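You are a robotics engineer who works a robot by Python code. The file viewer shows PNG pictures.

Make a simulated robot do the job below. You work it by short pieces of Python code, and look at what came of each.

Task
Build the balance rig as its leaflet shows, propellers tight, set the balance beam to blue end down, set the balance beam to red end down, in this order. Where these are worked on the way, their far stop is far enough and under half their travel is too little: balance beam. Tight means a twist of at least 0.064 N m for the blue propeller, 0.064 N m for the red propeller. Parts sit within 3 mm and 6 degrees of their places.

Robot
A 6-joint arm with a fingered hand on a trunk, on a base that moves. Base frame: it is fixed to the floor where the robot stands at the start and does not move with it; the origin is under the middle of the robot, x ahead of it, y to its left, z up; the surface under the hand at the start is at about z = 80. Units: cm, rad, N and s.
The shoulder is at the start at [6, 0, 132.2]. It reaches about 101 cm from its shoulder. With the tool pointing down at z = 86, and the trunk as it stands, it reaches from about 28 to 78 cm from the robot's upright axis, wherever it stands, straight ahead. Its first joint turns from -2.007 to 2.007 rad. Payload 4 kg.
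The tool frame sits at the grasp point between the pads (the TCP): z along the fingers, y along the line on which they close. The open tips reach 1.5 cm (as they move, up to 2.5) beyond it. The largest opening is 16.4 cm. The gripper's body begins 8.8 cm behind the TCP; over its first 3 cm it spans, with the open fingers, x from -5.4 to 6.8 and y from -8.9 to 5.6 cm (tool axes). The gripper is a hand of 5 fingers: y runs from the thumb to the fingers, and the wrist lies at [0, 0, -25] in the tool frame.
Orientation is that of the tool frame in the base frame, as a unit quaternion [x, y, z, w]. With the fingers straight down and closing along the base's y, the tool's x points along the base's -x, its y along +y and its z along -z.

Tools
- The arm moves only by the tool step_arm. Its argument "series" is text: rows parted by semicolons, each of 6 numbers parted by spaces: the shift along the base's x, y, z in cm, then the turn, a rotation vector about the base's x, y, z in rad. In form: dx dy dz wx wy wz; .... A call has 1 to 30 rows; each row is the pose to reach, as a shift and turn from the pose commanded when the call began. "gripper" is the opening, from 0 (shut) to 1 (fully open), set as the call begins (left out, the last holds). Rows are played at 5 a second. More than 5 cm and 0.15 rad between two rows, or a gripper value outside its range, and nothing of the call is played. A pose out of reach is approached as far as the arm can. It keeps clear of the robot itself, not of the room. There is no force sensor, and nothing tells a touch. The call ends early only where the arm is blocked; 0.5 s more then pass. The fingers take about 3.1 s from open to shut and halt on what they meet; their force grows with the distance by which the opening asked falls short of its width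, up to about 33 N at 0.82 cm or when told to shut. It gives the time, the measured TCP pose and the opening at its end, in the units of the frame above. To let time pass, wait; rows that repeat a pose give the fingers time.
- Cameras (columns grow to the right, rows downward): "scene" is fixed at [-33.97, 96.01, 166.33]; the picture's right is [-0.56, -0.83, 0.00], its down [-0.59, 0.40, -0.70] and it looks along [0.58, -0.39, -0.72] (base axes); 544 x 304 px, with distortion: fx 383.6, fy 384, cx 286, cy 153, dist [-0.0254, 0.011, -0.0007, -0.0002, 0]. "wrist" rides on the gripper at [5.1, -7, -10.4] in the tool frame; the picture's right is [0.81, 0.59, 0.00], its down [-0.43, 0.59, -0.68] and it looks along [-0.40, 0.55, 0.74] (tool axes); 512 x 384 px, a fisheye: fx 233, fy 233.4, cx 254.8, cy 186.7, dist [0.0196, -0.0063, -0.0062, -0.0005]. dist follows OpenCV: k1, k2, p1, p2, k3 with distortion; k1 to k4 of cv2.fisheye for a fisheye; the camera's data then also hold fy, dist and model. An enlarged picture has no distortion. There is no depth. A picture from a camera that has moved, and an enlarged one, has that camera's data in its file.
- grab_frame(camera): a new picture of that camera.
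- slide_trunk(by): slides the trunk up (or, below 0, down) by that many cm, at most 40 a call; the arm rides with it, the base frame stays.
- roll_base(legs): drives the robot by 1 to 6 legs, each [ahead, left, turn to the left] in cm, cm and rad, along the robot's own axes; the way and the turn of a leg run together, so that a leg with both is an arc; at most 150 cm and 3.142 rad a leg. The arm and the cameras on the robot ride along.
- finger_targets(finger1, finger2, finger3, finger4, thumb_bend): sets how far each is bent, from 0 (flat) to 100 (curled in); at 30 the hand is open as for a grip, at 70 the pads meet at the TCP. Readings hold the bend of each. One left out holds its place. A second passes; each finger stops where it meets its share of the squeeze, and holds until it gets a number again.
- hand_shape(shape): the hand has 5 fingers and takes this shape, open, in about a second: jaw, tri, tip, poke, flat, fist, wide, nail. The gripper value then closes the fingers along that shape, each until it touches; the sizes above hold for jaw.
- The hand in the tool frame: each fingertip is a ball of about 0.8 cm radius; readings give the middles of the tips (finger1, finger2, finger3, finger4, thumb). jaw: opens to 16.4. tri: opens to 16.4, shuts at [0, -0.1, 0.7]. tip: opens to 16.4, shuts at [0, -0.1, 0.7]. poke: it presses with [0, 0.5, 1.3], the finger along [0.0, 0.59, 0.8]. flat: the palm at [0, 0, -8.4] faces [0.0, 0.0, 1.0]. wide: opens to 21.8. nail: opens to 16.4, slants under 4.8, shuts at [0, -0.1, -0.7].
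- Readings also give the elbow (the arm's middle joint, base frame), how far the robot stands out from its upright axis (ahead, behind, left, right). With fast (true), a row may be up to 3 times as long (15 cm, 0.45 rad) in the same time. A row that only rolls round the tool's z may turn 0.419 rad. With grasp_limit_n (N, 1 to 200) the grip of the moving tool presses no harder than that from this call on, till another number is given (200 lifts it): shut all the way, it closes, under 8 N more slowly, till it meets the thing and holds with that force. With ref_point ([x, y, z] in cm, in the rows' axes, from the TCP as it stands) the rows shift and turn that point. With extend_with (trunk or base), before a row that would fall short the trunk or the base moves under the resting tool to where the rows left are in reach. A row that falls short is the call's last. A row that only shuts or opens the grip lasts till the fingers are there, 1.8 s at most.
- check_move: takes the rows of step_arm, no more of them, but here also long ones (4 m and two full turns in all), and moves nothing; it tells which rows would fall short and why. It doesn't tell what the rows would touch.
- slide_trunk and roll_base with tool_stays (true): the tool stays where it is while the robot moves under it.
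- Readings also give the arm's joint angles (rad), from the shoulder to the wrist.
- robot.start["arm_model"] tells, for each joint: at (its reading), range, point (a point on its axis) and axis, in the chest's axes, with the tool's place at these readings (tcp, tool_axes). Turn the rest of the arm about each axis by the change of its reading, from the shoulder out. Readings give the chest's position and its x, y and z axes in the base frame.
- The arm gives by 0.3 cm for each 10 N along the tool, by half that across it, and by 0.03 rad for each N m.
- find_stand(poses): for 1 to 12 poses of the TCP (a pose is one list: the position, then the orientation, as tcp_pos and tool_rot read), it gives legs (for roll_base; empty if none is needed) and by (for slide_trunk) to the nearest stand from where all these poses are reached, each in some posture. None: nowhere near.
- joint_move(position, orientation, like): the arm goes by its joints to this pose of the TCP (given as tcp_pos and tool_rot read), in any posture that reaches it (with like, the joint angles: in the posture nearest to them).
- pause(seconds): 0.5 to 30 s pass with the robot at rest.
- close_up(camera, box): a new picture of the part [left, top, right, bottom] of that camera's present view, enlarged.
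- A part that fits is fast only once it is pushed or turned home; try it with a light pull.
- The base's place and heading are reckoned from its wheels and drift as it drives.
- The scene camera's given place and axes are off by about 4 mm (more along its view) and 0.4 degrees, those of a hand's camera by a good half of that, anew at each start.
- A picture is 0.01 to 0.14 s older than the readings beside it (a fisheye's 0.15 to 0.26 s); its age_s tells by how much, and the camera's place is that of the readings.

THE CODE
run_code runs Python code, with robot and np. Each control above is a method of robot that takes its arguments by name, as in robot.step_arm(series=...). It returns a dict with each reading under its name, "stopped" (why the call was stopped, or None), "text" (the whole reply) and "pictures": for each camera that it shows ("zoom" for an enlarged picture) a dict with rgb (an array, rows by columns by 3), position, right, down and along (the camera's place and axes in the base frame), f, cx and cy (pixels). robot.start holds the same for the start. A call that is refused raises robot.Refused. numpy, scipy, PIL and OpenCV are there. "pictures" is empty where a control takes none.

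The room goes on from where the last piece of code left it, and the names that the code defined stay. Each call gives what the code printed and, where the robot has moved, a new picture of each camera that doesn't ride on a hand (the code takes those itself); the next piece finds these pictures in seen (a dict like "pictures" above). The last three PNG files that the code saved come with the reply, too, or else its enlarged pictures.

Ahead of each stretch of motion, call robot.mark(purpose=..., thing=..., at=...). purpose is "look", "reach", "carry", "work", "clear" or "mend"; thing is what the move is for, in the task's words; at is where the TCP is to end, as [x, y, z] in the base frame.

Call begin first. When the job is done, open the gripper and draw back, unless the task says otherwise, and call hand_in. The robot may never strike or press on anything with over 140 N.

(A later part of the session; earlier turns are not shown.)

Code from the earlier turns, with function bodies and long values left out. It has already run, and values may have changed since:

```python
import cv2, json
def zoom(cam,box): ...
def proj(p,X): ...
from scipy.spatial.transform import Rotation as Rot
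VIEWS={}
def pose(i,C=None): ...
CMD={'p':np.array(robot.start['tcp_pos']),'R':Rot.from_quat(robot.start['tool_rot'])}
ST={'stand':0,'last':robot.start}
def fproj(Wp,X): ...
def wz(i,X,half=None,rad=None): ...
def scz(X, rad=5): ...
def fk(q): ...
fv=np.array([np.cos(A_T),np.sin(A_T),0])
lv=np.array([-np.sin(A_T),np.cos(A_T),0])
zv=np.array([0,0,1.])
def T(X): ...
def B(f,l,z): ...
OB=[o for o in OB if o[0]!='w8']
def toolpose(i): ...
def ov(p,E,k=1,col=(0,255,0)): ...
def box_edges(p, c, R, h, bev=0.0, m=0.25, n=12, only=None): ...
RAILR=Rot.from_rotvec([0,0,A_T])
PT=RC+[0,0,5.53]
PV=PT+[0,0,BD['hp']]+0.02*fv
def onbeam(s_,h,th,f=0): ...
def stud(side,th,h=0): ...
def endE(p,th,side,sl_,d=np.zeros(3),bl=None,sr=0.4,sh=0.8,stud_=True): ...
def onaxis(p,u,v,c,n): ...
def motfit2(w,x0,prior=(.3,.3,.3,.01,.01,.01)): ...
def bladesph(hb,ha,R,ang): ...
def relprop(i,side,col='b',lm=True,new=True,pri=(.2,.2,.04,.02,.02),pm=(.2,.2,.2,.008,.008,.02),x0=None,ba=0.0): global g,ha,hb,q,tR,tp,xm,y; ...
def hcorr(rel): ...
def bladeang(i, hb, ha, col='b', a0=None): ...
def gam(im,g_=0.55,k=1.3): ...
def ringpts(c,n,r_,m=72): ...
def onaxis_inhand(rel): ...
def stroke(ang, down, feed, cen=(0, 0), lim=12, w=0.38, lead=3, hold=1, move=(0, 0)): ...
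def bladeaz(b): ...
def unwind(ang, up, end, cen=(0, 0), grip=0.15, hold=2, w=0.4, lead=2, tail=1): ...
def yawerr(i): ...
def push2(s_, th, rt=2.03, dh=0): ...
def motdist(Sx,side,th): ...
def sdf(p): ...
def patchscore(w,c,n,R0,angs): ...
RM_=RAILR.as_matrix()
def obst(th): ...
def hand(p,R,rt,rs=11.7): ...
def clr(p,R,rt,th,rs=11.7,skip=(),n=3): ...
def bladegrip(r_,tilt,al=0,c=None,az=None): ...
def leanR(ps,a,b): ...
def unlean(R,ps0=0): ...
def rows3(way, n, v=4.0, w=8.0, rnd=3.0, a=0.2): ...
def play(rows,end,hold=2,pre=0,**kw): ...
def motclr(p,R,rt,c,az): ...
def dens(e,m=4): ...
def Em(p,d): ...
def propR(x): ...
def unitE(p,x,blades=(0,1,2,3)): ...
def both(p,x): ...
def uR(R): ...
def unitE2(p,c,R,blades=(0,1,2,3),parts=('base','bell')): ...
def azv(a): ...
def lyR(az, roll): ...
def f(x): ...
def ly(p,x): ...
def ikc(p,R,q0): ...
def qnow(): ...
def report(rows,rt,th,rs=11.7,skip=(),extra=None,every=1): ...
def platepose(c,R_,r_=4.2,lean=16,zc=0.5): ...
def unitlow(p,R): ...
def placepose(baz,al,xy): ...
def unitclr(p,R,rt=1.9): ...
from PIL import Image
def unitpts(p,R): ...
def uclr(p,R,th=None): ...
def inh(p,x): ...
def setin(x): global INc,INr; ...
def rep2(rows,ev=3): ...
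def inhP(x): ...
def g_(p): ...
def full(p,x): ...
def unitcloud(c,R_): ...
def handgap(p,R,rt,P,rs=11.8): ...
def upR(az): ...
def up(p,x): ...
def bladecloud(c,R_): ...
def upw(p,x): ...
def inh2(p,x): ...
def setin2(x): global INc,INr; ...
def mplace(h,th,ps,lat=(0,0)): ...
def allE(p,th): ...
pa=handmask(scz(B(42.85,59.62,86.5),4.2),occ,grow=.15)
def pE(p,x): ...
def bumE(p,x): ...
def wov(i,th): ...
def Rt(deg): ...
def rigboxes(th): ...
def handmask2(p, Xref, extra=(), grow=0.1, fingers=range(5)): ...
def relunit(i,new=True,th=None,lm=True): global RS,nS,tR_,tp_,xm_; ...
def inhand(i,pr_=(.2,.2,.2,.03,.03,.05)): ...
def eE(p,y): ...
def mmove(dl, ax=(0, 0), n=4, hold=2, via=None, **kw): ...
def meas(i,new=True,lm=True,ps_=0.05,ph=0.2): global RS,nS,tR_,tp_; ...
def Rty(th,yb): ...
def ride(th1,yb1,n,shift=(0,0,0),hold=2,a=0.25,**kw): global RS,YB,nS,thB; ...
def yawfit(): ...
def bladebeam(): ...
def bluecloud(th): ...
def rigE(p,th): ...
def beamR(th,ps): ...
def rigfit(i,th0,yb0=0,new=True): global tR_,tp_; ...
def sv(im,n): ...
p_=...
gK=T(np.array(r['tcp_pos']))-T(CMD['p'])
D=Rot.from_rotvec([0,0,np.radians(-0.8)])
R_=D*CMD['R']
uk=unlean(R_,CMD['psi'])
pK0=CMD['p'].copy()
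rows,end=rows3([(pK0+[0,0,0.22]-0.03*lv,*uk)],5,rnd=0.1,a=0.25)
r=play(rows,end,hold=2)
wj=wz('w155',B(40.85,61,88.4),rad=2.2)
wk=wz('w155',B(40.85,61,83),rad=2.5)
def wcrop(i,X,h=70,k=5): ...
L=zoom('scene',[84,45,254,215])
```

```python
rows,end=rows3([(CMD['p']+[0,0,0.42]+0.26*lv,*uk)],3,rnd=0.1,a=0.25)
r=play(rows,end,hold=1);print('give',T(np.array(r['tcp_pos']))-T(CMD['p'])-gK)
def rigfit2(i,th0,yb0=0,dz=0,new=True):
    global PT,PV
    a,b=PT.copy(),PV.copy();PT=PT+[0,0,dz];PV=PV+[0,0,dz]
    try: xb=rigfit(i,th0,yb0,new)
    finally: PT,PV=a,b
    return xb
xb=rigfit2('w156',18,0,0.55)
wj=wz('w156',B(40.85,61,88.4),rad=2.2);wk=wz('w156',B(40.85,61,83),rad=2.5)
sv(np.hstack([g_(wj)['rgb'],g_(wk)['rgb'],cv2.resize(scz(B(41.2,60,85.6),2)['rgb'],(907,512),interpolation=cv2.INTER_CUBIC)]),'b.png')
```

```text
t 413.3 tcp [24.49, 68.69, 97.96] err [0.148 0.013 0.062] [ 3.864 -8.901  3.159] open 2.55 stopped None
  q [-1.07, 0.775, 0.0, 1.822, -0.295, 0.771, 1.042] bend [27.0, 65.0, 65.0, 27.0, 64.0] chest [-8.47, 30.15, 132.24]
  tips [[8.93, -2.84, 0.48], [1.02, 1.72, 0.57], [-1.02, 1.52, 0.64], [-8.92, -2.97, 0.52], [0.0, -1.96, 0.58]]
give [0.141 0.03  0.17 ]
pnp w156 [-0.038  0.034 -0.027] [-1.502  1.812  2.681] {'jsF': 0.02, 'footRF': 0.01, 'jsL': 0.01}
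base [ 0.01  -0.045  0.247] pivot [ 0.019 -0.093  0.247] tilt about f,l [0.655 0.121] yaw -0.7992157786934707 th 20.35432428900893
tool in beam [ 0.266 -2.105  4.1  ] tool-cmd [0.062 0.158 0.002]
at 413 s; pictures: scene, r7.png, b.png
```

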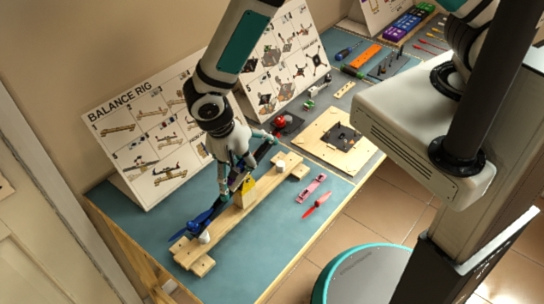

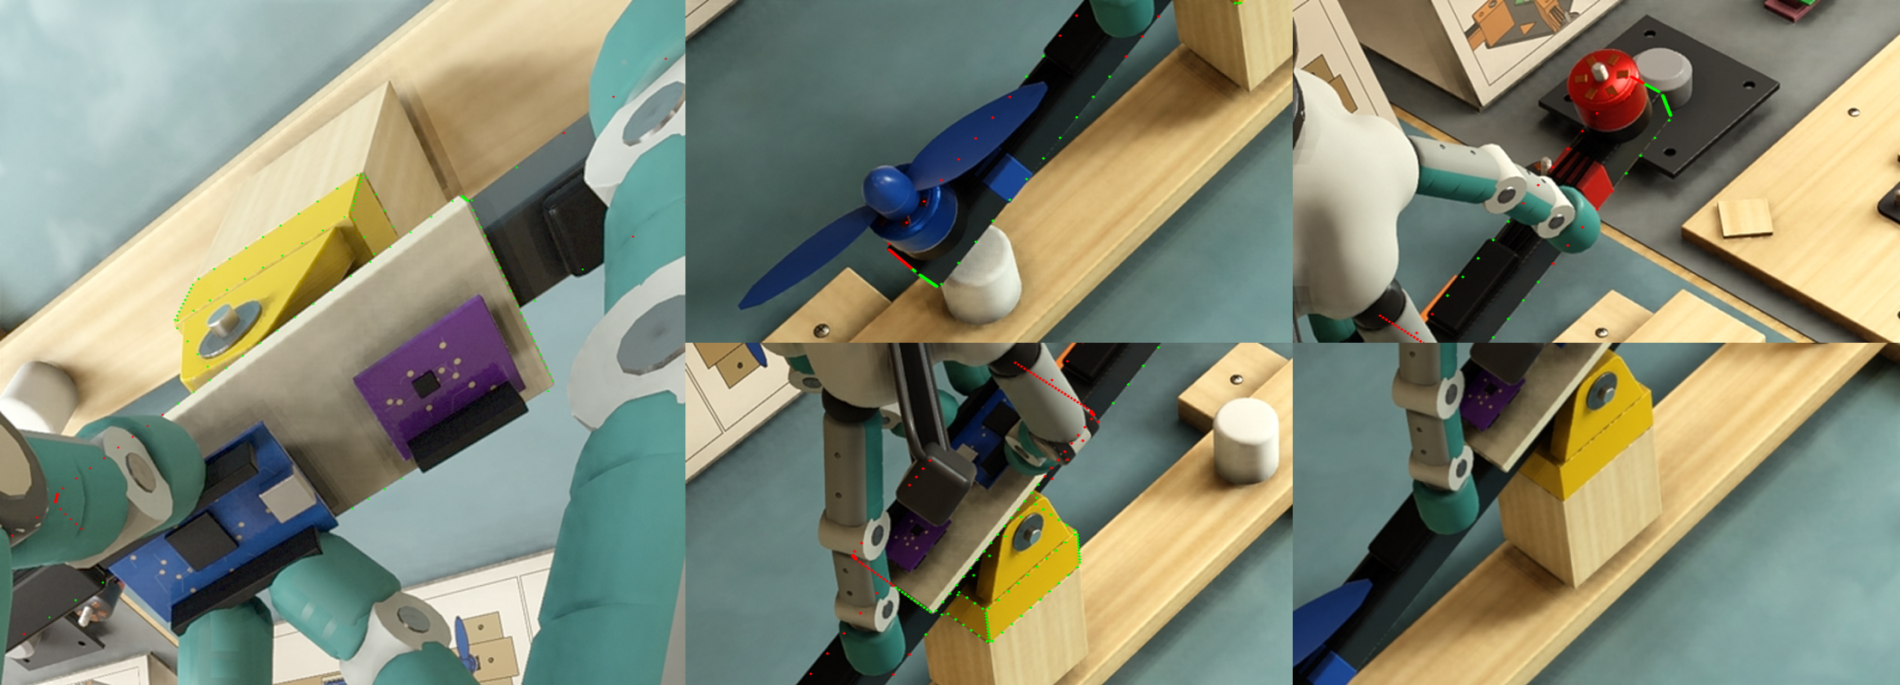

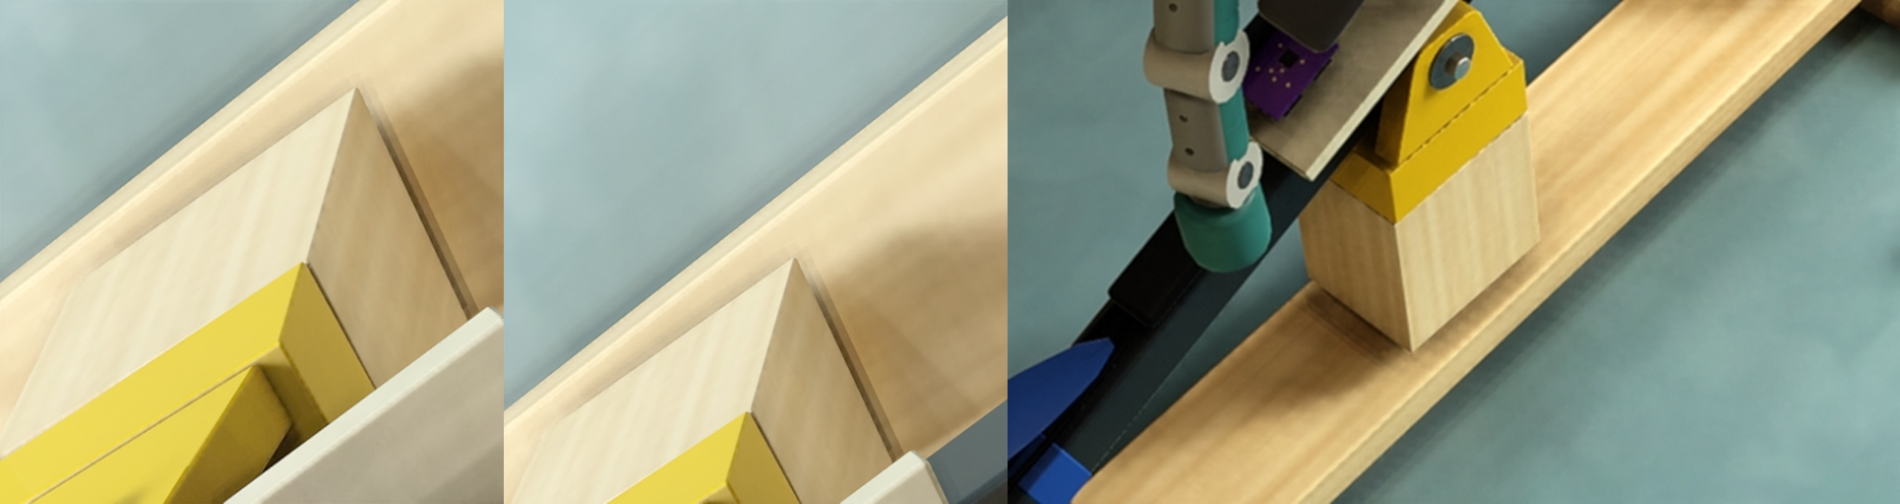

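```python
D=Rot.from_rotvec([0,0,np.radians(0.6)]);uk=unlean(D*CMD['R'],CMD['psi'])
rows,end=rows3([(CMD['p']+[0,0,-1.05]+0.03*lv,*uk)],6,rnd=0.1,a=0.25)
r=play(rows,end,hold=1);print('give',T(np.array(r['tcp_pos']))-T(CMD['p'])-gK)
xb=rigfit2('w157',19,0,0)
wj=wz('w157',B(40.85,61,88.4),rad=2.2);wk=wz('w157',B(40.85,61,83),rad=2.5)
sv(np.hstack([g_(wj)['rgb'],g_(wk)['rgb'],cv2.resize(scz(B(41.2,60,85.6),2)['rgb'],(907,512),interpolation=cv2.INTER_CUBIC)]),'b.png')
```

```text
t 414.9 tcp [24.36, 68.74, 97.1] err [0.027 0.034 0.252] [ 1.939 -6.277  2.349] open 2.6 stopped None
  q [-1.073, 0.798, 0.0, 1.812, -0.302, 0.764, 1.044] bend [27.0, 66.0, 65.0, 27.0, 64.0] chest [-8.59, 30.25, 132.16]
  tips [[8.93, -2.84, 0.48], [0.79, 1.68, 0.53], [-1.04, 1.6, 0.62], [-8.92, -2.97, 0.52], [0.0, -1.96, 0.58]]
give [0.031 0.086 0.36 ]
pnp w157 [-0.014  0.052 -0.015] [-1.208  0.407  0.601] {'jsF': 0.01, 'footRF': 0.01, 'jsL': 0.01}
base [ 0.003 -0.029  0.006] pivot [ 0.006 -0.043  0.006] tilt about f,l [0.183 0.041] yaw -0.5955389544301494 th 19.17097338011293
tool in beam [ 0.225 -2.014  4.135] tool-cmd [0.004 0.222 0.257]
at 415 s; pictures: scene, r8.png, b.png
```

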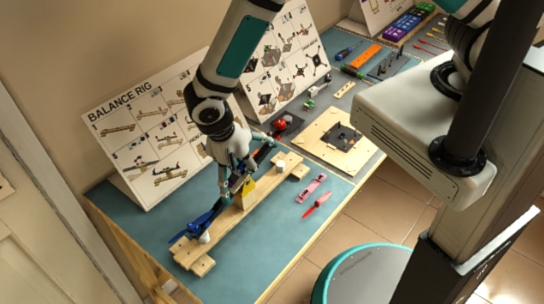

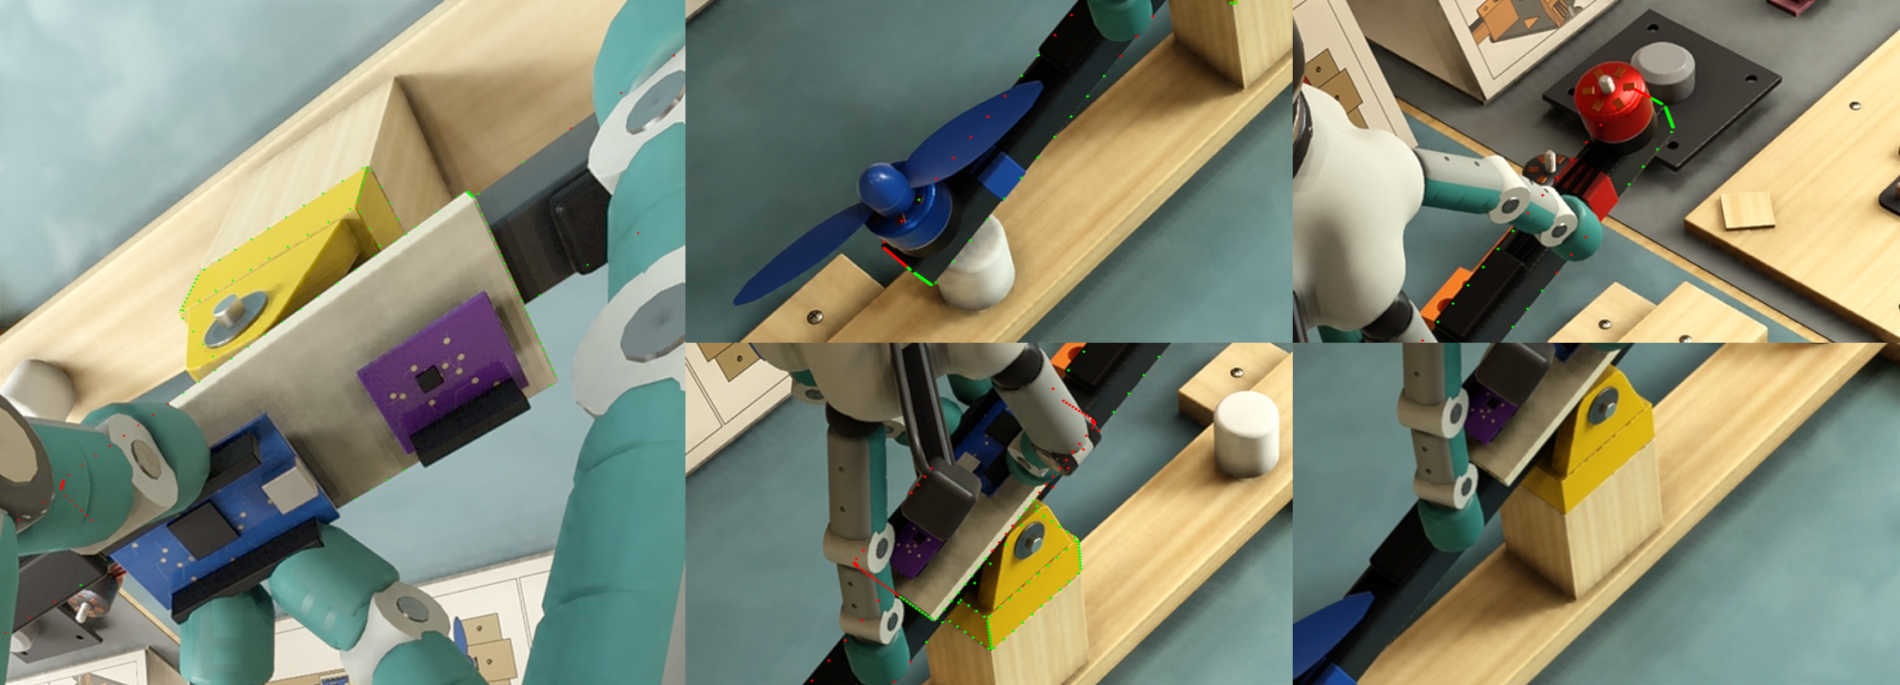

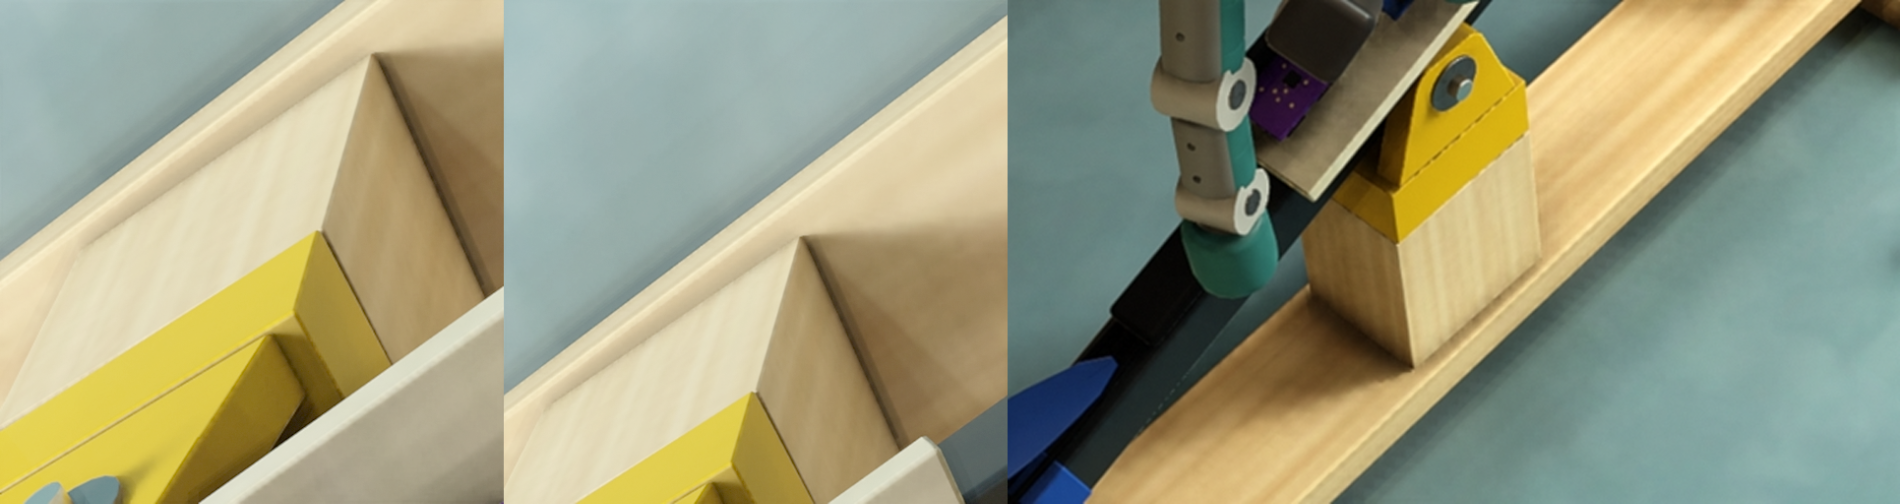

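```python
pK1=CMD['p'].copy()
D=Rot.from_rotvec([0,0,np.radians(0.5)]);uk=unlean(D*CMD['R'],CMD['psi'])
rows,end=rows3([(pK1+[0,0,-0.8]+0.03*lv,*uk)],4,rnd=0.1,a=0.25)
r=play(rows,end,hold=3);print('give',T(np.array(r['tcp_pos']))-T(CMD['p'])-gK)
xb=rigfit2('w158',17.5,0,0)
rows,end=rows3([(pK1+[0,0,0.45]+0.0*lv,*uk)],6,rnd=0.1,a=0.3)
r=play(rows,end,hold=2);print('give',T(np.array(r['tcp_pos']))-T(CMD['p'])-gK)
xb=rigfit2('w159',19,0,0)
wj=wz('w159',B(40.85,61,88.4),rad=2.2);wk=wz('w159',B(40.85,61,83),rad=2.5)
sv(np.hstack([g_(wj)['rgb'],g_(wk)['rgb'],cv2.resize(scz(B(41.2,60,85.6),2)['rgb'],(907,512),interpolation=cv2.INTER_CUBIC)]),'b.png')
```

```text
t 416.5 tcp [24.3, 68.88, 97.03] err [-0.025  0.145  0.982] [ 6.194 -7.615  9.754] open 2.69 stopped None
  q [-1.077, 0.805, 0.0, 1.806, -0.302, 0.757, 1.035] bend [27.0, 66.0, 65.0, 27.0, 64.0] chest [-8.53, 30.03, 132.18]
  tips [[8.93, -2.84, 0.48], [0.62, 1.73, 0.57], [-1.1, 1.6, 0.53], [-8.92, -2.97, 0.52], [0.0, -1.96, 0.58]]
give [0.014 0.207 1.09 ]
pnp w158 [0.002 0.012 0.009] [-2.96  -0.438  2.496] {'jsF': 0.01, 'footRF': 0.01, 'jsL': 0.01}
base [-0.057  0.067  0.101] pivot [-0.055  0.058  0.101] tilt about f,l [0.131 0.019] yaw -0.5124762985419196 th 18.891648468186755
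tool in beam [ 0.219 -1.855  3.922] tool-cmd [-0.063  0.356  0.897]
t 418.2 tcp [24.37, 68.78, 97.39] err [0.037 0.074 0.092] [ 8.472 -2.269  4.64 ] open 2.62 stopped None
  q [-1.072, 0.789, 0.0, 1.82, -0.3, 0.754, 1.031] bend [27.0, 65.0, 65.0, 27.0, 64.0] chest [-8.42, 30.21, 132.18]
  tips [[8.93, -2.84, 0.48], [0.81, 1.73, 0.67], [-1.03, 1.62, 0.44], [-8.92, -2.97, 0.52], [0.0, -1.96, 0.58]]
give [0.052 0.121 0.2  ]
pnp w159 [-0.023  0.014 -0.012] [-1.994  0.607  2.34 ] {'jsF': 0.02, 'footRF': 0.01, 'jsL': 0.01}
base [ 0.044 -0.035  0.091] pivot [ 0.069 -0.037  0.091] tilt about f,l [0.018 0.351] yaw -0.13769248872783313 th 19.798261068168383
tool in beam [ 0.188 -2.031  4.14 ] tool-cmd [ 0.059  0.278 -0.091]
at 418 s; pictures: scene, r9.png, r10.png, b.png
```

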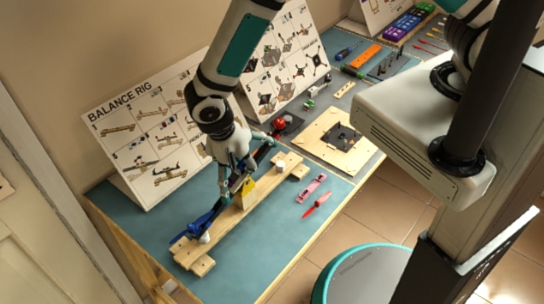

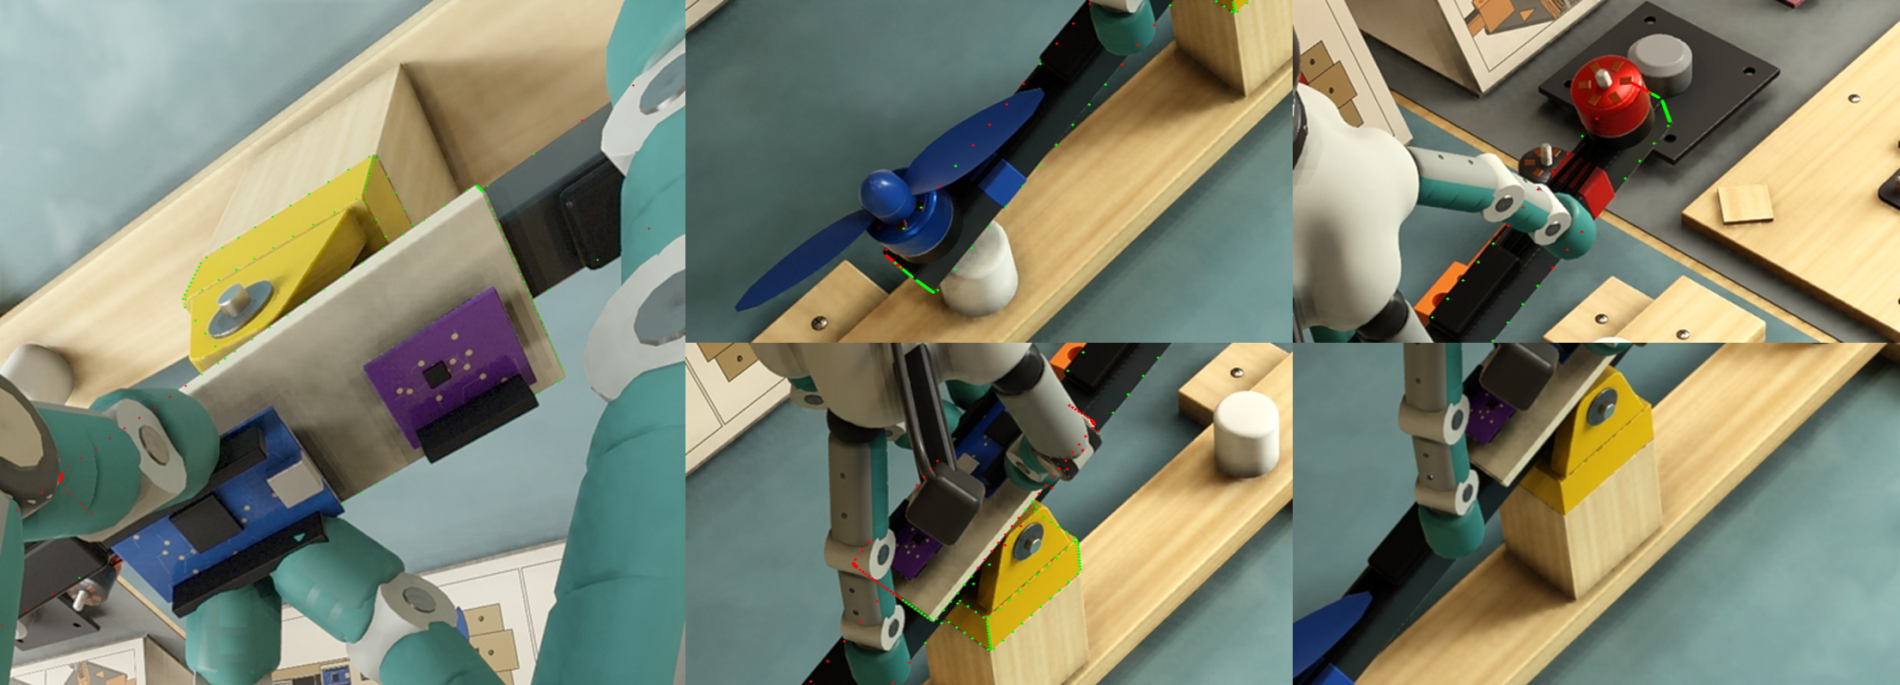

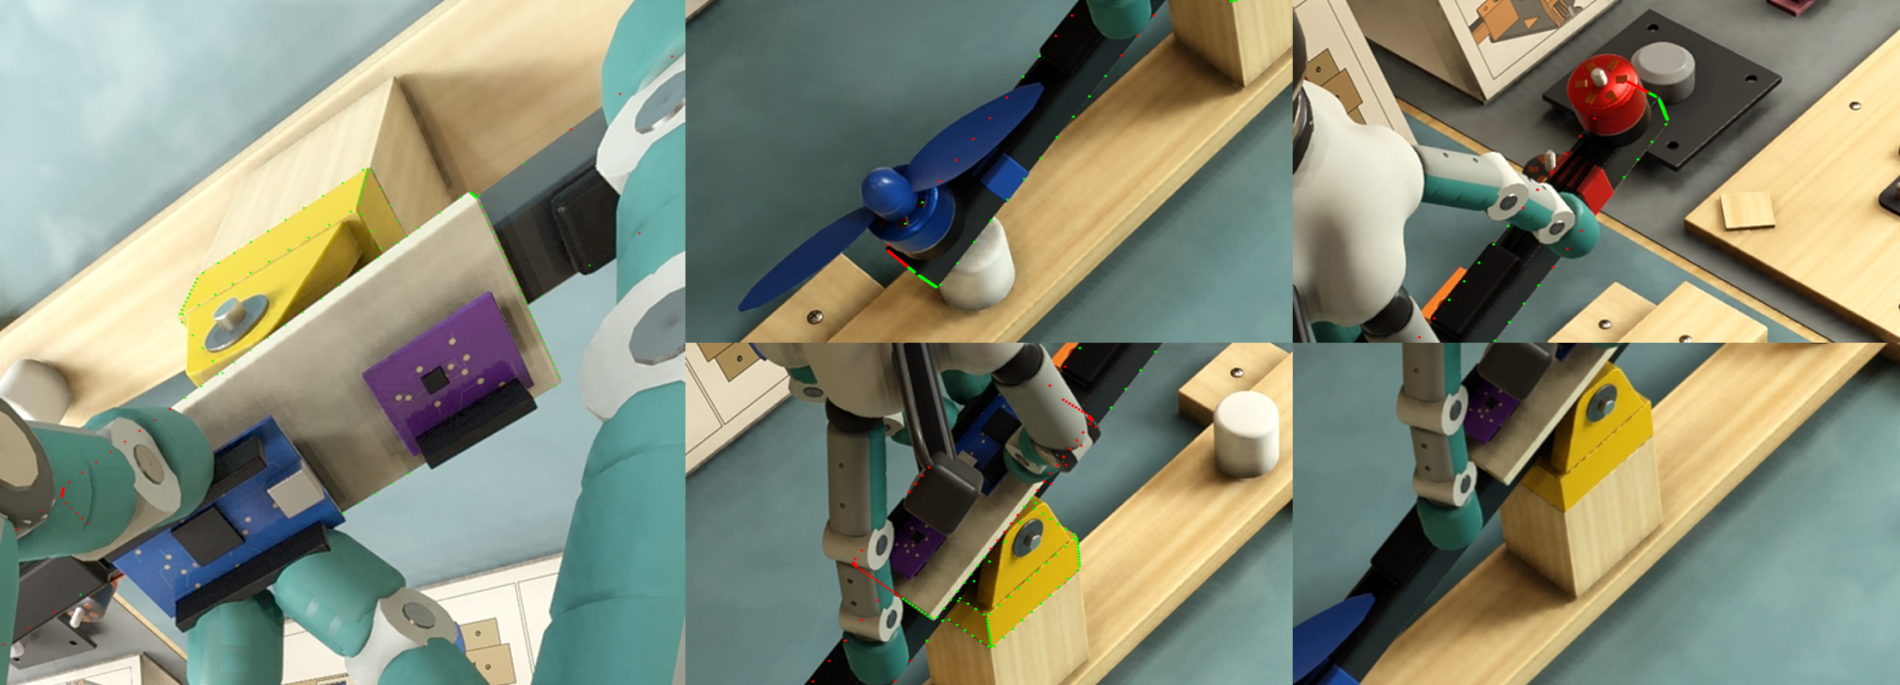

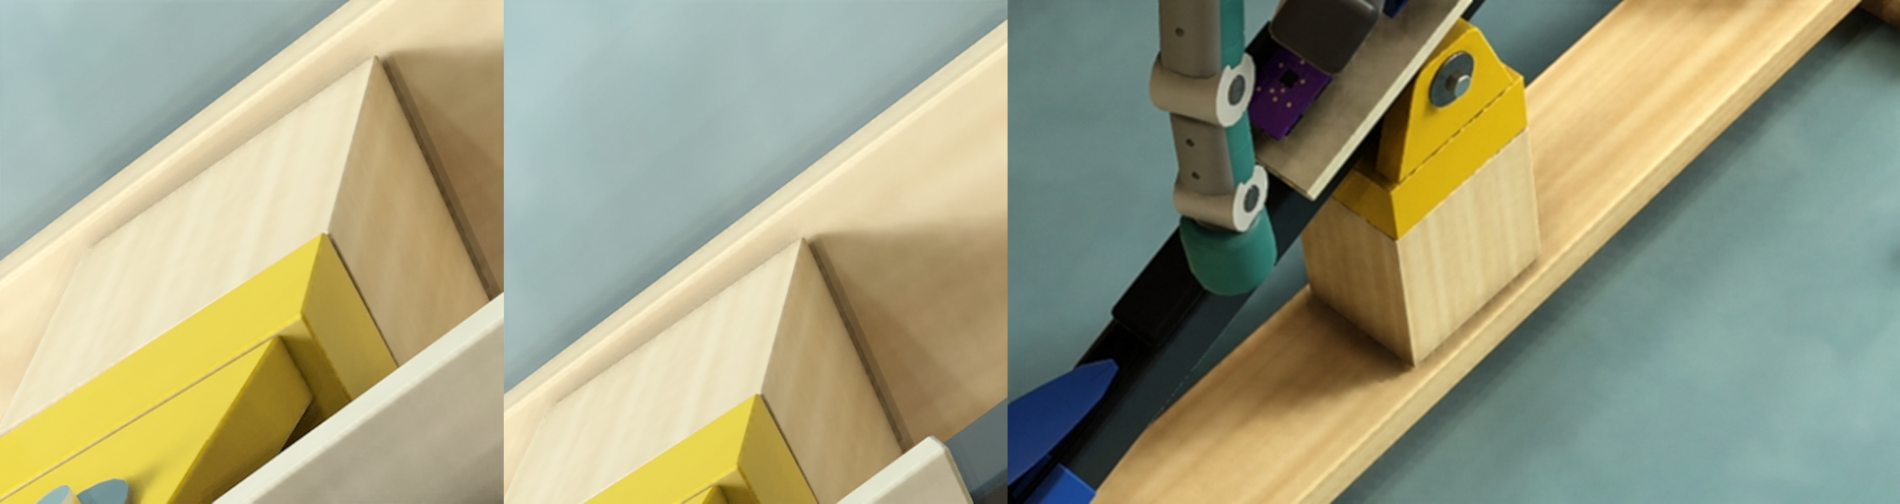

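```python
def tile(n):
    im=np.array(Image.open(f'r{n}.png').convert('RGB'));return cv2.cvtColor(im[343:,1293:],cv2.COLOR_RGB2GRAY).astype(np.float32)
ref=tile(9);print(ref.shape)
def reg(a,b,box):
    x0,y0,x1,y1=box;A=a[y0:y1,x0:x1];Bm=b[y0:y1,x0:x1];M=np.eye(2,3,dtype=np.float32)
    cc,M=cv2.findTransformECC(A,Bm,M,cv2.MOTION_TRANSLATION,(3,200,1e-6),None,3);return M[:,2].round(2),round(cc,3)
for n in(1,3,4,5,6,7,8,10):
    b=tile(n);print(n,'washer',reg(ref,b,(290,40,335,90)),'post top',reg(ref,b,(255,140,305,190)),'post bottom',reg(ref,b,(262,215,305,262)),'rail',reg(ref,b,(430,20,560,110)))
p_=scz(B(41.5,60,86),4);print(p_['f']/np.linalg.norm(B(41.5,60,86)-p_['position'])*1.3*1900/(2*544*1.3+2*307*1.3))
```

```text
(342, 607)
Traceback (most recent call last):
  File "code313", line 8, in <module>
    b=tile(n);print(n,'washer',reg(ref,b,(290,40,335,90)),'post top',reg(ref,b,(255,140,305,190)),'post bottom',reg(ref,b,(262,215,305,262)),'rail',reg(ref,b,(430,20,560,110)))
                               ~~~^^^^^^^^^^^^^^^^^^^^^^^
  File "code313", line 6, in reg
    cc,M=cv2.findTransformECC(A,Bm,M,cv2.MOTION_TRANSLATION,(3,200,1e-6),None,3);return M[:,2].round(2),round(cc,3)
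         ~~~~~~~~~~~~~~~~~~~~^^^^^^^^^^^^^^^^^^^^^^^^^^^^^^^^^^^^^^^^^^^^^^^^^^^
cv2.error: OpenCV(4.12.0) /io/opencv/modules/video/src/ecc.cpp:589: error: (-7:Iterations do not converge) The algorithm stopped before its convergence. The correlation is going to be minimized. Images may be uncorrelated or non-overlapped in function 'findTransformECC'
at 418 s; pictures: none, as the robot has not moved
```

```python
for n in(3,4,5,6,8,10):
    b=tile(n);o=[]
    for nm,bx in(('washer',(290,40,335,90)),('post top',(255,140,305,190)),('post bottom',(262,215,305,262)),('rail',(430,20,560,110))):
        try: o.append((nm,reg(ref,b,bx)[0].tolist()))
        except Exception as e: o.append((nm,None))
    print(n,[(a,None if v is None else np.round(v,2).tolist()) for a,v in o])
p_=scz(B(41.5,60,86),4);print(p_['f']/np.linalg.norm(B(41.5,60,86)-p_['position'])*1.3*1900/(2*544*1.3+2*307*1.3))
for v in(fv,lv,zv): print((proj(p_,B(41.5,60,86)+v)-proj(p_,B(41.5,60,86)))*1.117)
```

```text
3 [('washer', [3.56, -1.39]), ('post top', [4.66, -0.58]), ('post bottom', [4.14, -0.31]), ('rail', [-0.38, 0.37])]
4 [('washer', [3.42, -2.64]), ('post top', [3.44, -1.52]), ('post bottom', [2.83, -0.17]), ('rail', [-0.26, 0.24])]
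5 [('washer', [1.69, -0.87]), ('post top', [2.18, -0.41]), ('post bottom', [2.02, -0.15]), ('rail', [-0.16, 0.17])]
6 [('washer', [5.63, -8.16]), ('post top', [3.13, -6.42]), ('post bottom', [0.72, -1.9]), ('rail', [-0.1, 0.08])]
8 [('washer', [1.14, -0.94]), ('post top', [0.91, -0.72]), ('post bottom', [0.34, -0.26]), ('rail', [-0.05, 0.01])]
10 [('washer', [-0.25, -3.82]), ('post top', [0.26, -2.89]), ('post bottom', [0.68, -0.93]), ('rail', [-0.17, 0.13])]
25.27464308283278
[-18.744 -12.752]
[-17.533  16.033]
[ -1.87  -15.789]
at 418 s; pictures: 2398_zoom.png
```

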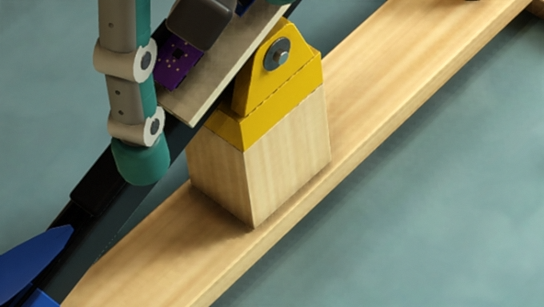

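```python
for i in ['w4','w5','w6','w10','w11','w13','w14','w15','w16','w20','w21','w22','w23','w24','w25','w26','w151','w152','w153','w154','w155','w156','w157','w158','w159']:
    v=VIEWS[i];print(i,'vision',T(toolpose(i)[0]).round(2),'vision-cmd',(T(toolpose(i)[0])-T(v['cmd'])).round(2),'read-cmd',(T(v['tcp'])-T(v['cmd'])).round(2),len([o for o in OB if o[0]==i]))
```

```text
w4 vision [42.76 44.68 86.56] vision-cmd [-0.14  0.09 -0.04] read-cmd [-0.11  0.18 -0.09] 6
w5 vision [42.92 44.62 84.65] vision-cmd [-0.04  0.07  0.45] read-cmd [-0.03  0.14  0.55] 4
w6 vision [42.9  44.62 84.68] vision-cmd [-0.05  0.07 -0.3 ] read-cmd [-0.03  0.11 -0.18] 4
w10 vision [42.93 74.85 86.99] vision-cmd [ 0.01  0.32 -0.09] read-cmd [-0.11  0.03 -0.12] 0
w11 vision [42.8  74.73 84.99] vision-cmd [-0.07  0.29  0.46] read-cmd [-0.08  0.13  0.57] 0
w13 vision [ 70.82 -23.4   84.96] vision-cmd [ 0.01  0.38 -0.07] read-cmd [-0.14  0.25 -0.04] 0
w14 vision [43.02 59.88 89.6 ] vision-cmd [ 0.01  0.36 -0.16] read-cmd [-0.02  0.08 -0.14] 5
w15 vision [43.06 59.66 87.53] vision-cmd [0.02 0.37 0.49] read-cmd [-0.04  0.05  0.54] 5
w16 vision [43.05 59.64 87.6 ] vision-cmd [ 0.01  0.34 -0.35] read-cmd [ 0.06  0.   -0.2 ] 5
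w20 vision [43.23 59.73 97.23] vision-cmd [0.11 0.27 0.3 ] read-cmd [-0.07  0.07  0.1 ] 3
w21 vision [43.11 59.75 97.06] vision-cmd [0.   0.29 0.13] read-cmd [0.12 0.06 0.18] 3
w22 vision [43.12 59.73 97.05] vision-cmd [0.01 0.27 0.11] read-cmd [0.09 0.1  0.13] 3
w23 vision [43.25 59.59 95.7 ] vision-cmd [0.02 0.25 0.01] read-cmd [-0.01  0.13  0.11] 3
w24 vision [43.34 59.64 94.86] vision-cmd [0.1  0.3  0.48] read-cmd [0.   0.1  0.57] 3
w25 vision [43.32 59.61 94.98] vision-cmd [ 0.09  0.27 -0.2 ] read-cmd [-0.12  0.02 -0.07] 3
w26 vision [43.15 60.59 94.86] vision-cmd [-0.08  0.44  0.02] read-cmd [0.02 0.1  0.18] 0
w151 vision [42.99 59.08 97.23] vision-cmd [-0.01  0.27 -0.06] read-cmd [-0.12  0.02 -0.03] 3
w152 vision [43.   59.15 97.25] vision-cmd [-0.02  0.34 -0.04] read-cmd [ 0.06  0.02 -0.  ] 3
w153 vision [43.12 58.79 97.2 ] vision-cmd [ 0.05  0.25 -0.06] read-cmd [ 0.   -0.06 -0.11] 3
w154 vision [43.13 58.84 96.98] vision-cmd [0.06 0.23 0.77] read-cmd [0.01 0.07 0.92] 3
w155 vision [43.08 58.64 97.32] vision-cmd [ 0.01  0.13 -0.15] read-cmd [ 0.02  0.01 -0.17] 3
w156 vision [43.14 58.93 97.9 ] vision-cmd [0.06 0.16 0.  ] read-cmd [ 0.15 -0.03  0.06] 3
w157 vision [43.08 59.02 97.11] vision-cmd [0.   0.22 0.26] read-cmd [0.04 0.02 0.25] 3
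w158 vision [43.01 59.18 96.94] vision-cmd [-0.06  0.36  0.9 ] read-cmd [0.02 0.15 0.98] 3
w159 vision [43.13 59.08 97.21] vision-cmd [ 0.06  0.28 -0.09] read-cmd [0.06 0.06 0.09] 3
at 418 s; pictures: none, as the robot has not moved
```

```python
pn=scz(B(42.85,59.62,86.5),4.2)
A=cv2.cvtColor(pn['rgb'],cv2.COLOR_RGB2GRAY).astype(np.float32);Bm=cv2.cvtColor(pa['rgb'],cv2.COLOR_RGB2GRAY).astype(np.float32)
def at(X,h=12): u=proj(pn,X);return (int(u[0]-h),int(u[1]-h),int(u[0]+h),int(u[1]+h))
for nm,X in(('near corner post',B(40.86,62.12,87)),('near corner low',B(40.86,62.12,84)),('near corner bracket',B(40.86,62.12,89.1)),('right corner post',B(40.86,57.12,87)),('right corner bracket',B(40.86,57.12,89.3)),('left corner post',B(44.84,62.12,86.5))):
    try: print(nm,reg(A,Bm,at(X,10)))
    except Exception as e: print(nm,'-')
u=proj(pn,B(42.85,59.62,88.3));x0,y0=int(u[0]-95),int(u[1]-60)
sv(np.hstack([cv2.resize(p['rgb'][y0:y0+130,x0:x0+190],None,fx=5,fy=5,interpolation=cv2.INTER_CUBIC) for p in(pa,pn)]),'a.png')
```

```text
near corner post -
near corner low (array([-0.26, 10.  ], dtype=float32), 0.989)
near corner bracket (array([-2.49,  4.48], dtype=float32), 0.801)
right corner post -
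right corner bracket (array([0.08, 0.78], dtype=float32), 0.86)
left corner post -
at 418 s; pictures: a.png
```

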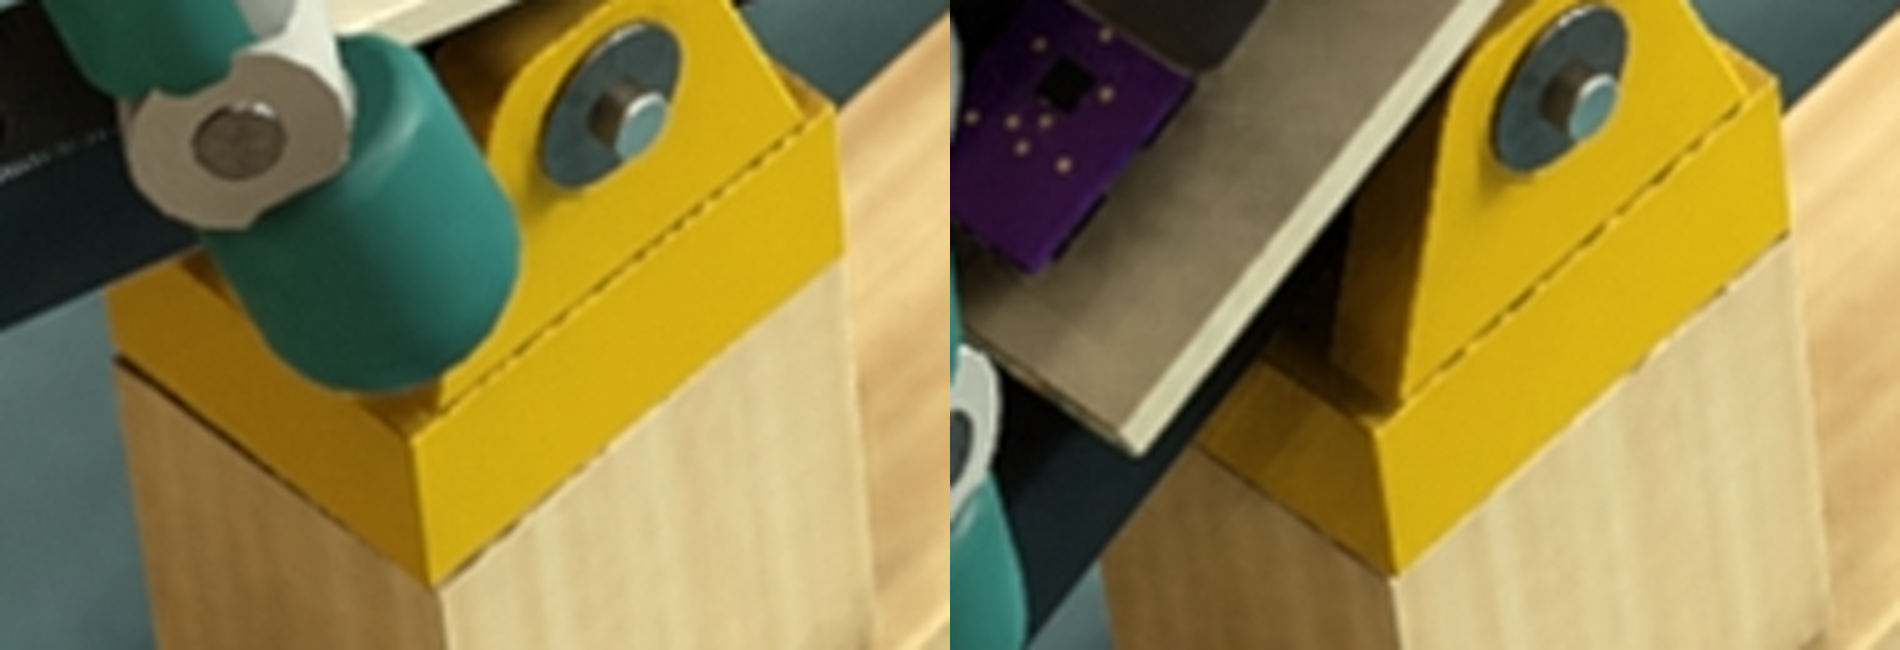

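```python
rows,end=rows3([(CMD['p']+[0,0,0.17]-0.06*fv+0.03*lv,*uk)],2,rnd=0.1,a=0.3)
r=play(rows,end,hold=2);print('give',T(np.array(r['tcp_pos']))-T(CMD['p'])-gK)
xb=rigfit2('w160',19,0,0.1)
b=tile(ST['n'])
for nm,bx in(('washer',(290,40,335,90)),('post top',(255,140,305,190)),('post bottom',(262,215,305,262))): print(nm,reg(ref,b,bx))
wj=wz('w160',B(40.85,61,88.4),rad=2.2);wk=wz('w160',B(40.85,61,83),rad=2.5)
sv(np.hstack([g_(wj)['rgb'],g_(wk)['rgb'],cv2.resize(scz(B(41.2,60,85.6),2)['rgb'],(907,512),interpolation=cv2.INTER_CUBIC)]),'b.png')
```

```text
t 419.1 tcp [24.33, 68.86, 97.41] err [ 0.063  0.143 -0.058] [ 8.92  -5.449  2.28 ] open 2.6 stopped None
  q [-1.072, 0.784, 0.0, 1.824, -0.3, 0.754, 1.031] bend [27.0, 65.0, 65.0, 27.0, 64.0] chest [-8.42, 30.2, 132.19]
  tips [[8.93, -2.84, 0.48], [0.81, 1.73, 0.67], [-1.03, 1.62, 0.44], [-8.92, -2.97, 0.52], [0.0, -1.96, 0.58]]
give [0.097 0.179 0.05 ]
pnp w160 [0.035 0.023 0.018] [-2.106 -1.92   2.702] {'jsF': 0.0, 'footRF': 0.01, 'jsL': 0.01}
base [-0.03   0.002  0.228] pivot [-0.028 -0.04   0.228] tilt about f,l [0.569 0.025] yaw -0.3391924332144631 th 19.865575465118003
tool in beam [ 0.222 -1.989  4.057] tool-cmd [ 0.028  0.218 -0.119]
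washer (array([ 0.84, -6.25], dtype=float32), 0.99)
post top (array([ 0.34, -5.44], dtype=float32), 0.955)
post bottom (array([-0.04, -2.65], dtype=float32), 0.989)
at 419 s; pictures: scene, r11.png, b.png
```

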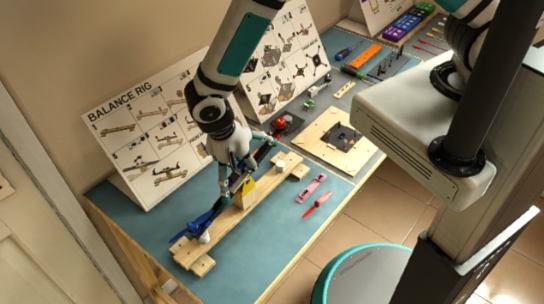

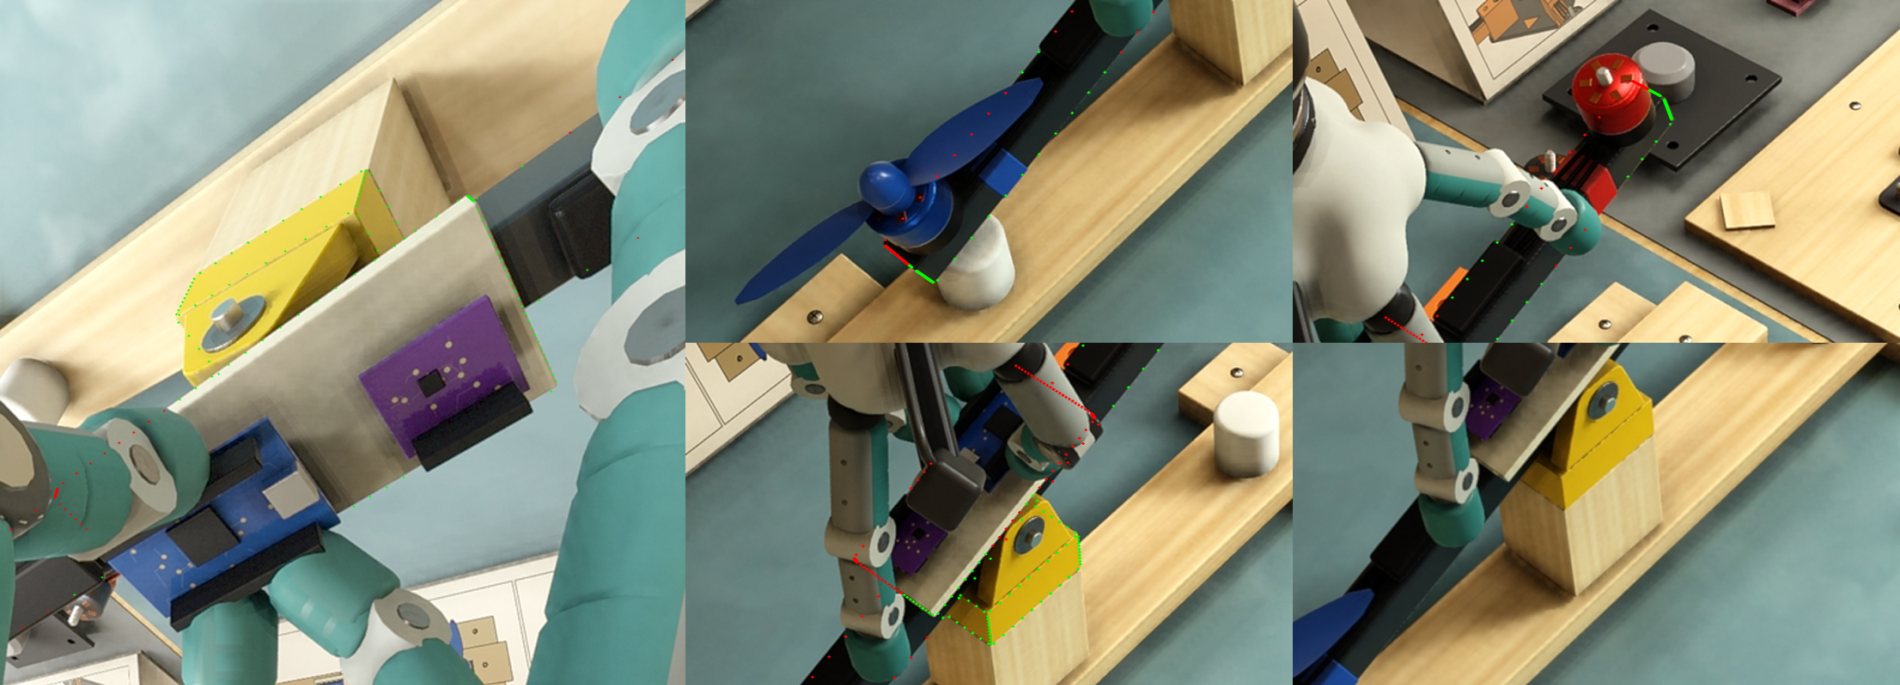

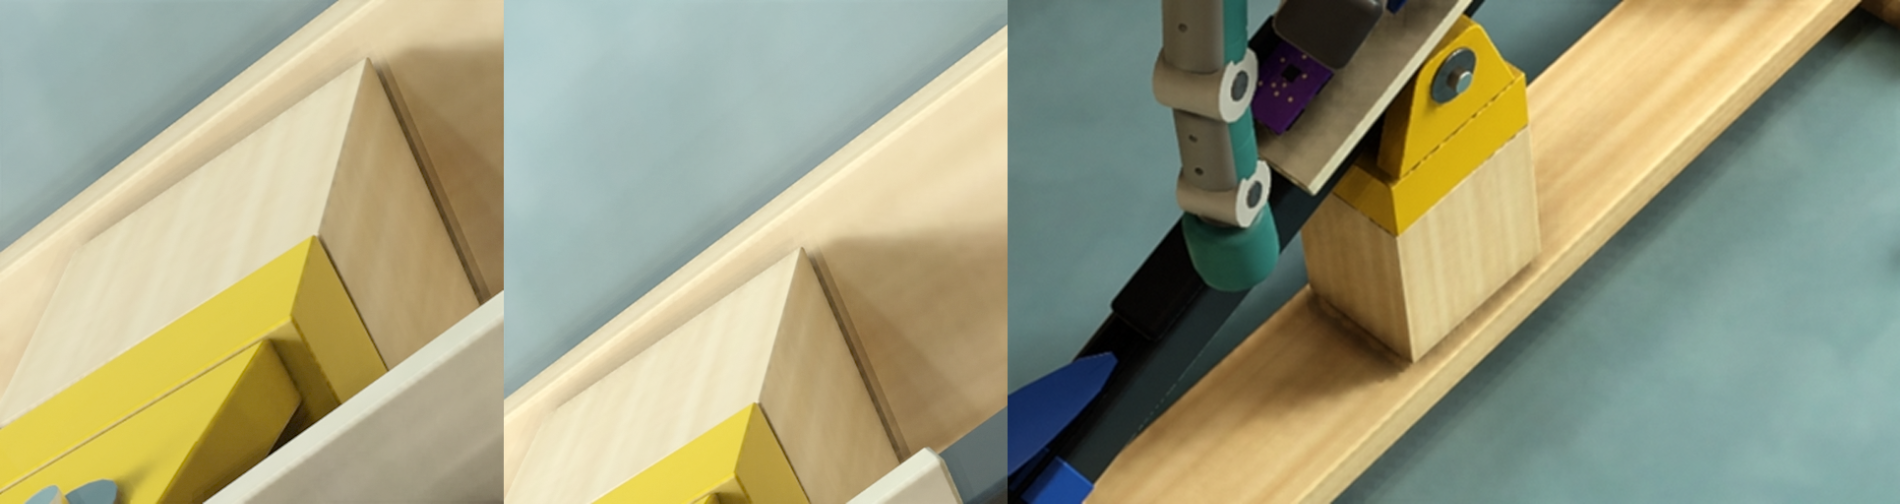

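```python
def synth(i,X,rad,n=256):
    pos,R=pose(i);a=np.asarray(X)-pos;D=np.linalg.norm(a);a/=D;rt=np.cross(R[:,1],a);rt/=np.linalg.norm(rt);dn=np.cross(a,rt);f=n/2*D/rad;c=(n-1)/2
    u,v=np.meshgrid(np.arange(n),np.arange(n));d=(a+((u-c)/f)[...,None]*rt+((v-c)/f)[...,None]*dn)@R
    r_=np.hypot(d[...,0],d[...,1]);th=np.arctan2(r_,d[...,2]);td=th*(1+0.0196*th**2-0.0063*th**4-0.0062*th**6-0.0005*th**8)
    im=cv2.remap(VIEWS[i]['rgb'],(254.8+233*td*d[...,0]/r_).astype(np.float32),(186.7+233.4*td*d[...,1]/r_).astype(np.float32),cv2.INTER_CUBIC)
    return dict(rgb=im,position=pos,right=rt,down=dn,along=a,f=f,cx=c,cy=c,vid=i)
ims=[];YB=0
for i,th,sd in(('w79',-20,-1),('w81',-20.3,-1),('w82',-17.5,-1),('w87',-20,1),('w88',2,1),('w89',20,1),('w91',20,1),('w98',20,1),('w112',20,1),('w114',20,1)):
    p=synth(i,onbeam(sd*17,0.5,th),3.5);ims.append(ov(g_(p),endE(p,th,sd,16.78,stud_=False),1.45))
    cv2.putText(ims[-1],i,(10,30),0,1,(255,0,255),2)
    print(i,(Rt(th)*RAILR).inv().apply(toolpose(i)[0]-stud(sd,th)).round(2),(T(toolpose(i)[0])-T(VIEWS[i]['cmd'])).round(2),len([o for o in OB if o[0]==i]),VIEWS[i]['tips'][[1,2,4],:2].ravel())
sv(np.vstack([np.hstack(ims[:5]),np.hstack(ims[5:])]),'a.png')
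```

```text
w79 [-0.08 -0.28  3.28] [0.03 0.37 0.02] 7 [ 1.06  1.55 -1.21  1.57  0.01 -1.76]
w81 [-0.07 -0.1   2.5 ] [0.02 0.2  0.47] 7 [ 1.06  1.55 -1.1   1.63  0.01 -1.76]
w82 [-0.12 -0.13  2.43] [-0.03  0.35  0.01] 7 [ 1.06  1.55 -1.11  1.63  0.01 -1.76]
w87 [-0.01  0.04  2.5 ] [ 0.21  0.37 -0.08] 4 [ 1.14  1.49 -1.13  1.62 -0.01 -1.81]
w88 [-0.18 -0.08  2.42] [ 0.05  0.26 -0.05] 3 [ 1.14  1.49 -1.13  1.62 -0.01 -1.64]
w89 [-0.14 -0.03  2.37] [ 0.02  0.25 -0.06] 3 [ 1.14  1.49 -1.13  1.62  0.04 -1.8 ]
w91 [-0.25 -0.07  6.25] [-0.11  0.18 -0.07] 4 [ 1.87  2.72 -1.82  2.72 -0.03 -3.26]
w98 [0.02 0.1  4.65] [-0.02  0.16 -0.18] 4 [ 0.69  0.88 -0.78  0.97  0.   -1.3 ]
w112 [0.14 0.05 4.69] [0.1  0.23 0.08] 1 [ 1.14  1.59 -1.2   1.66  0.08 -2.17]
w114 [ 0.09 -0.11  4.32] [ 0.13  0.07 -0.12] 4 [ 0.91  0.88 -0.46  0.99 -0.02 -1.21]
at 419 s; pictures: a.png
```

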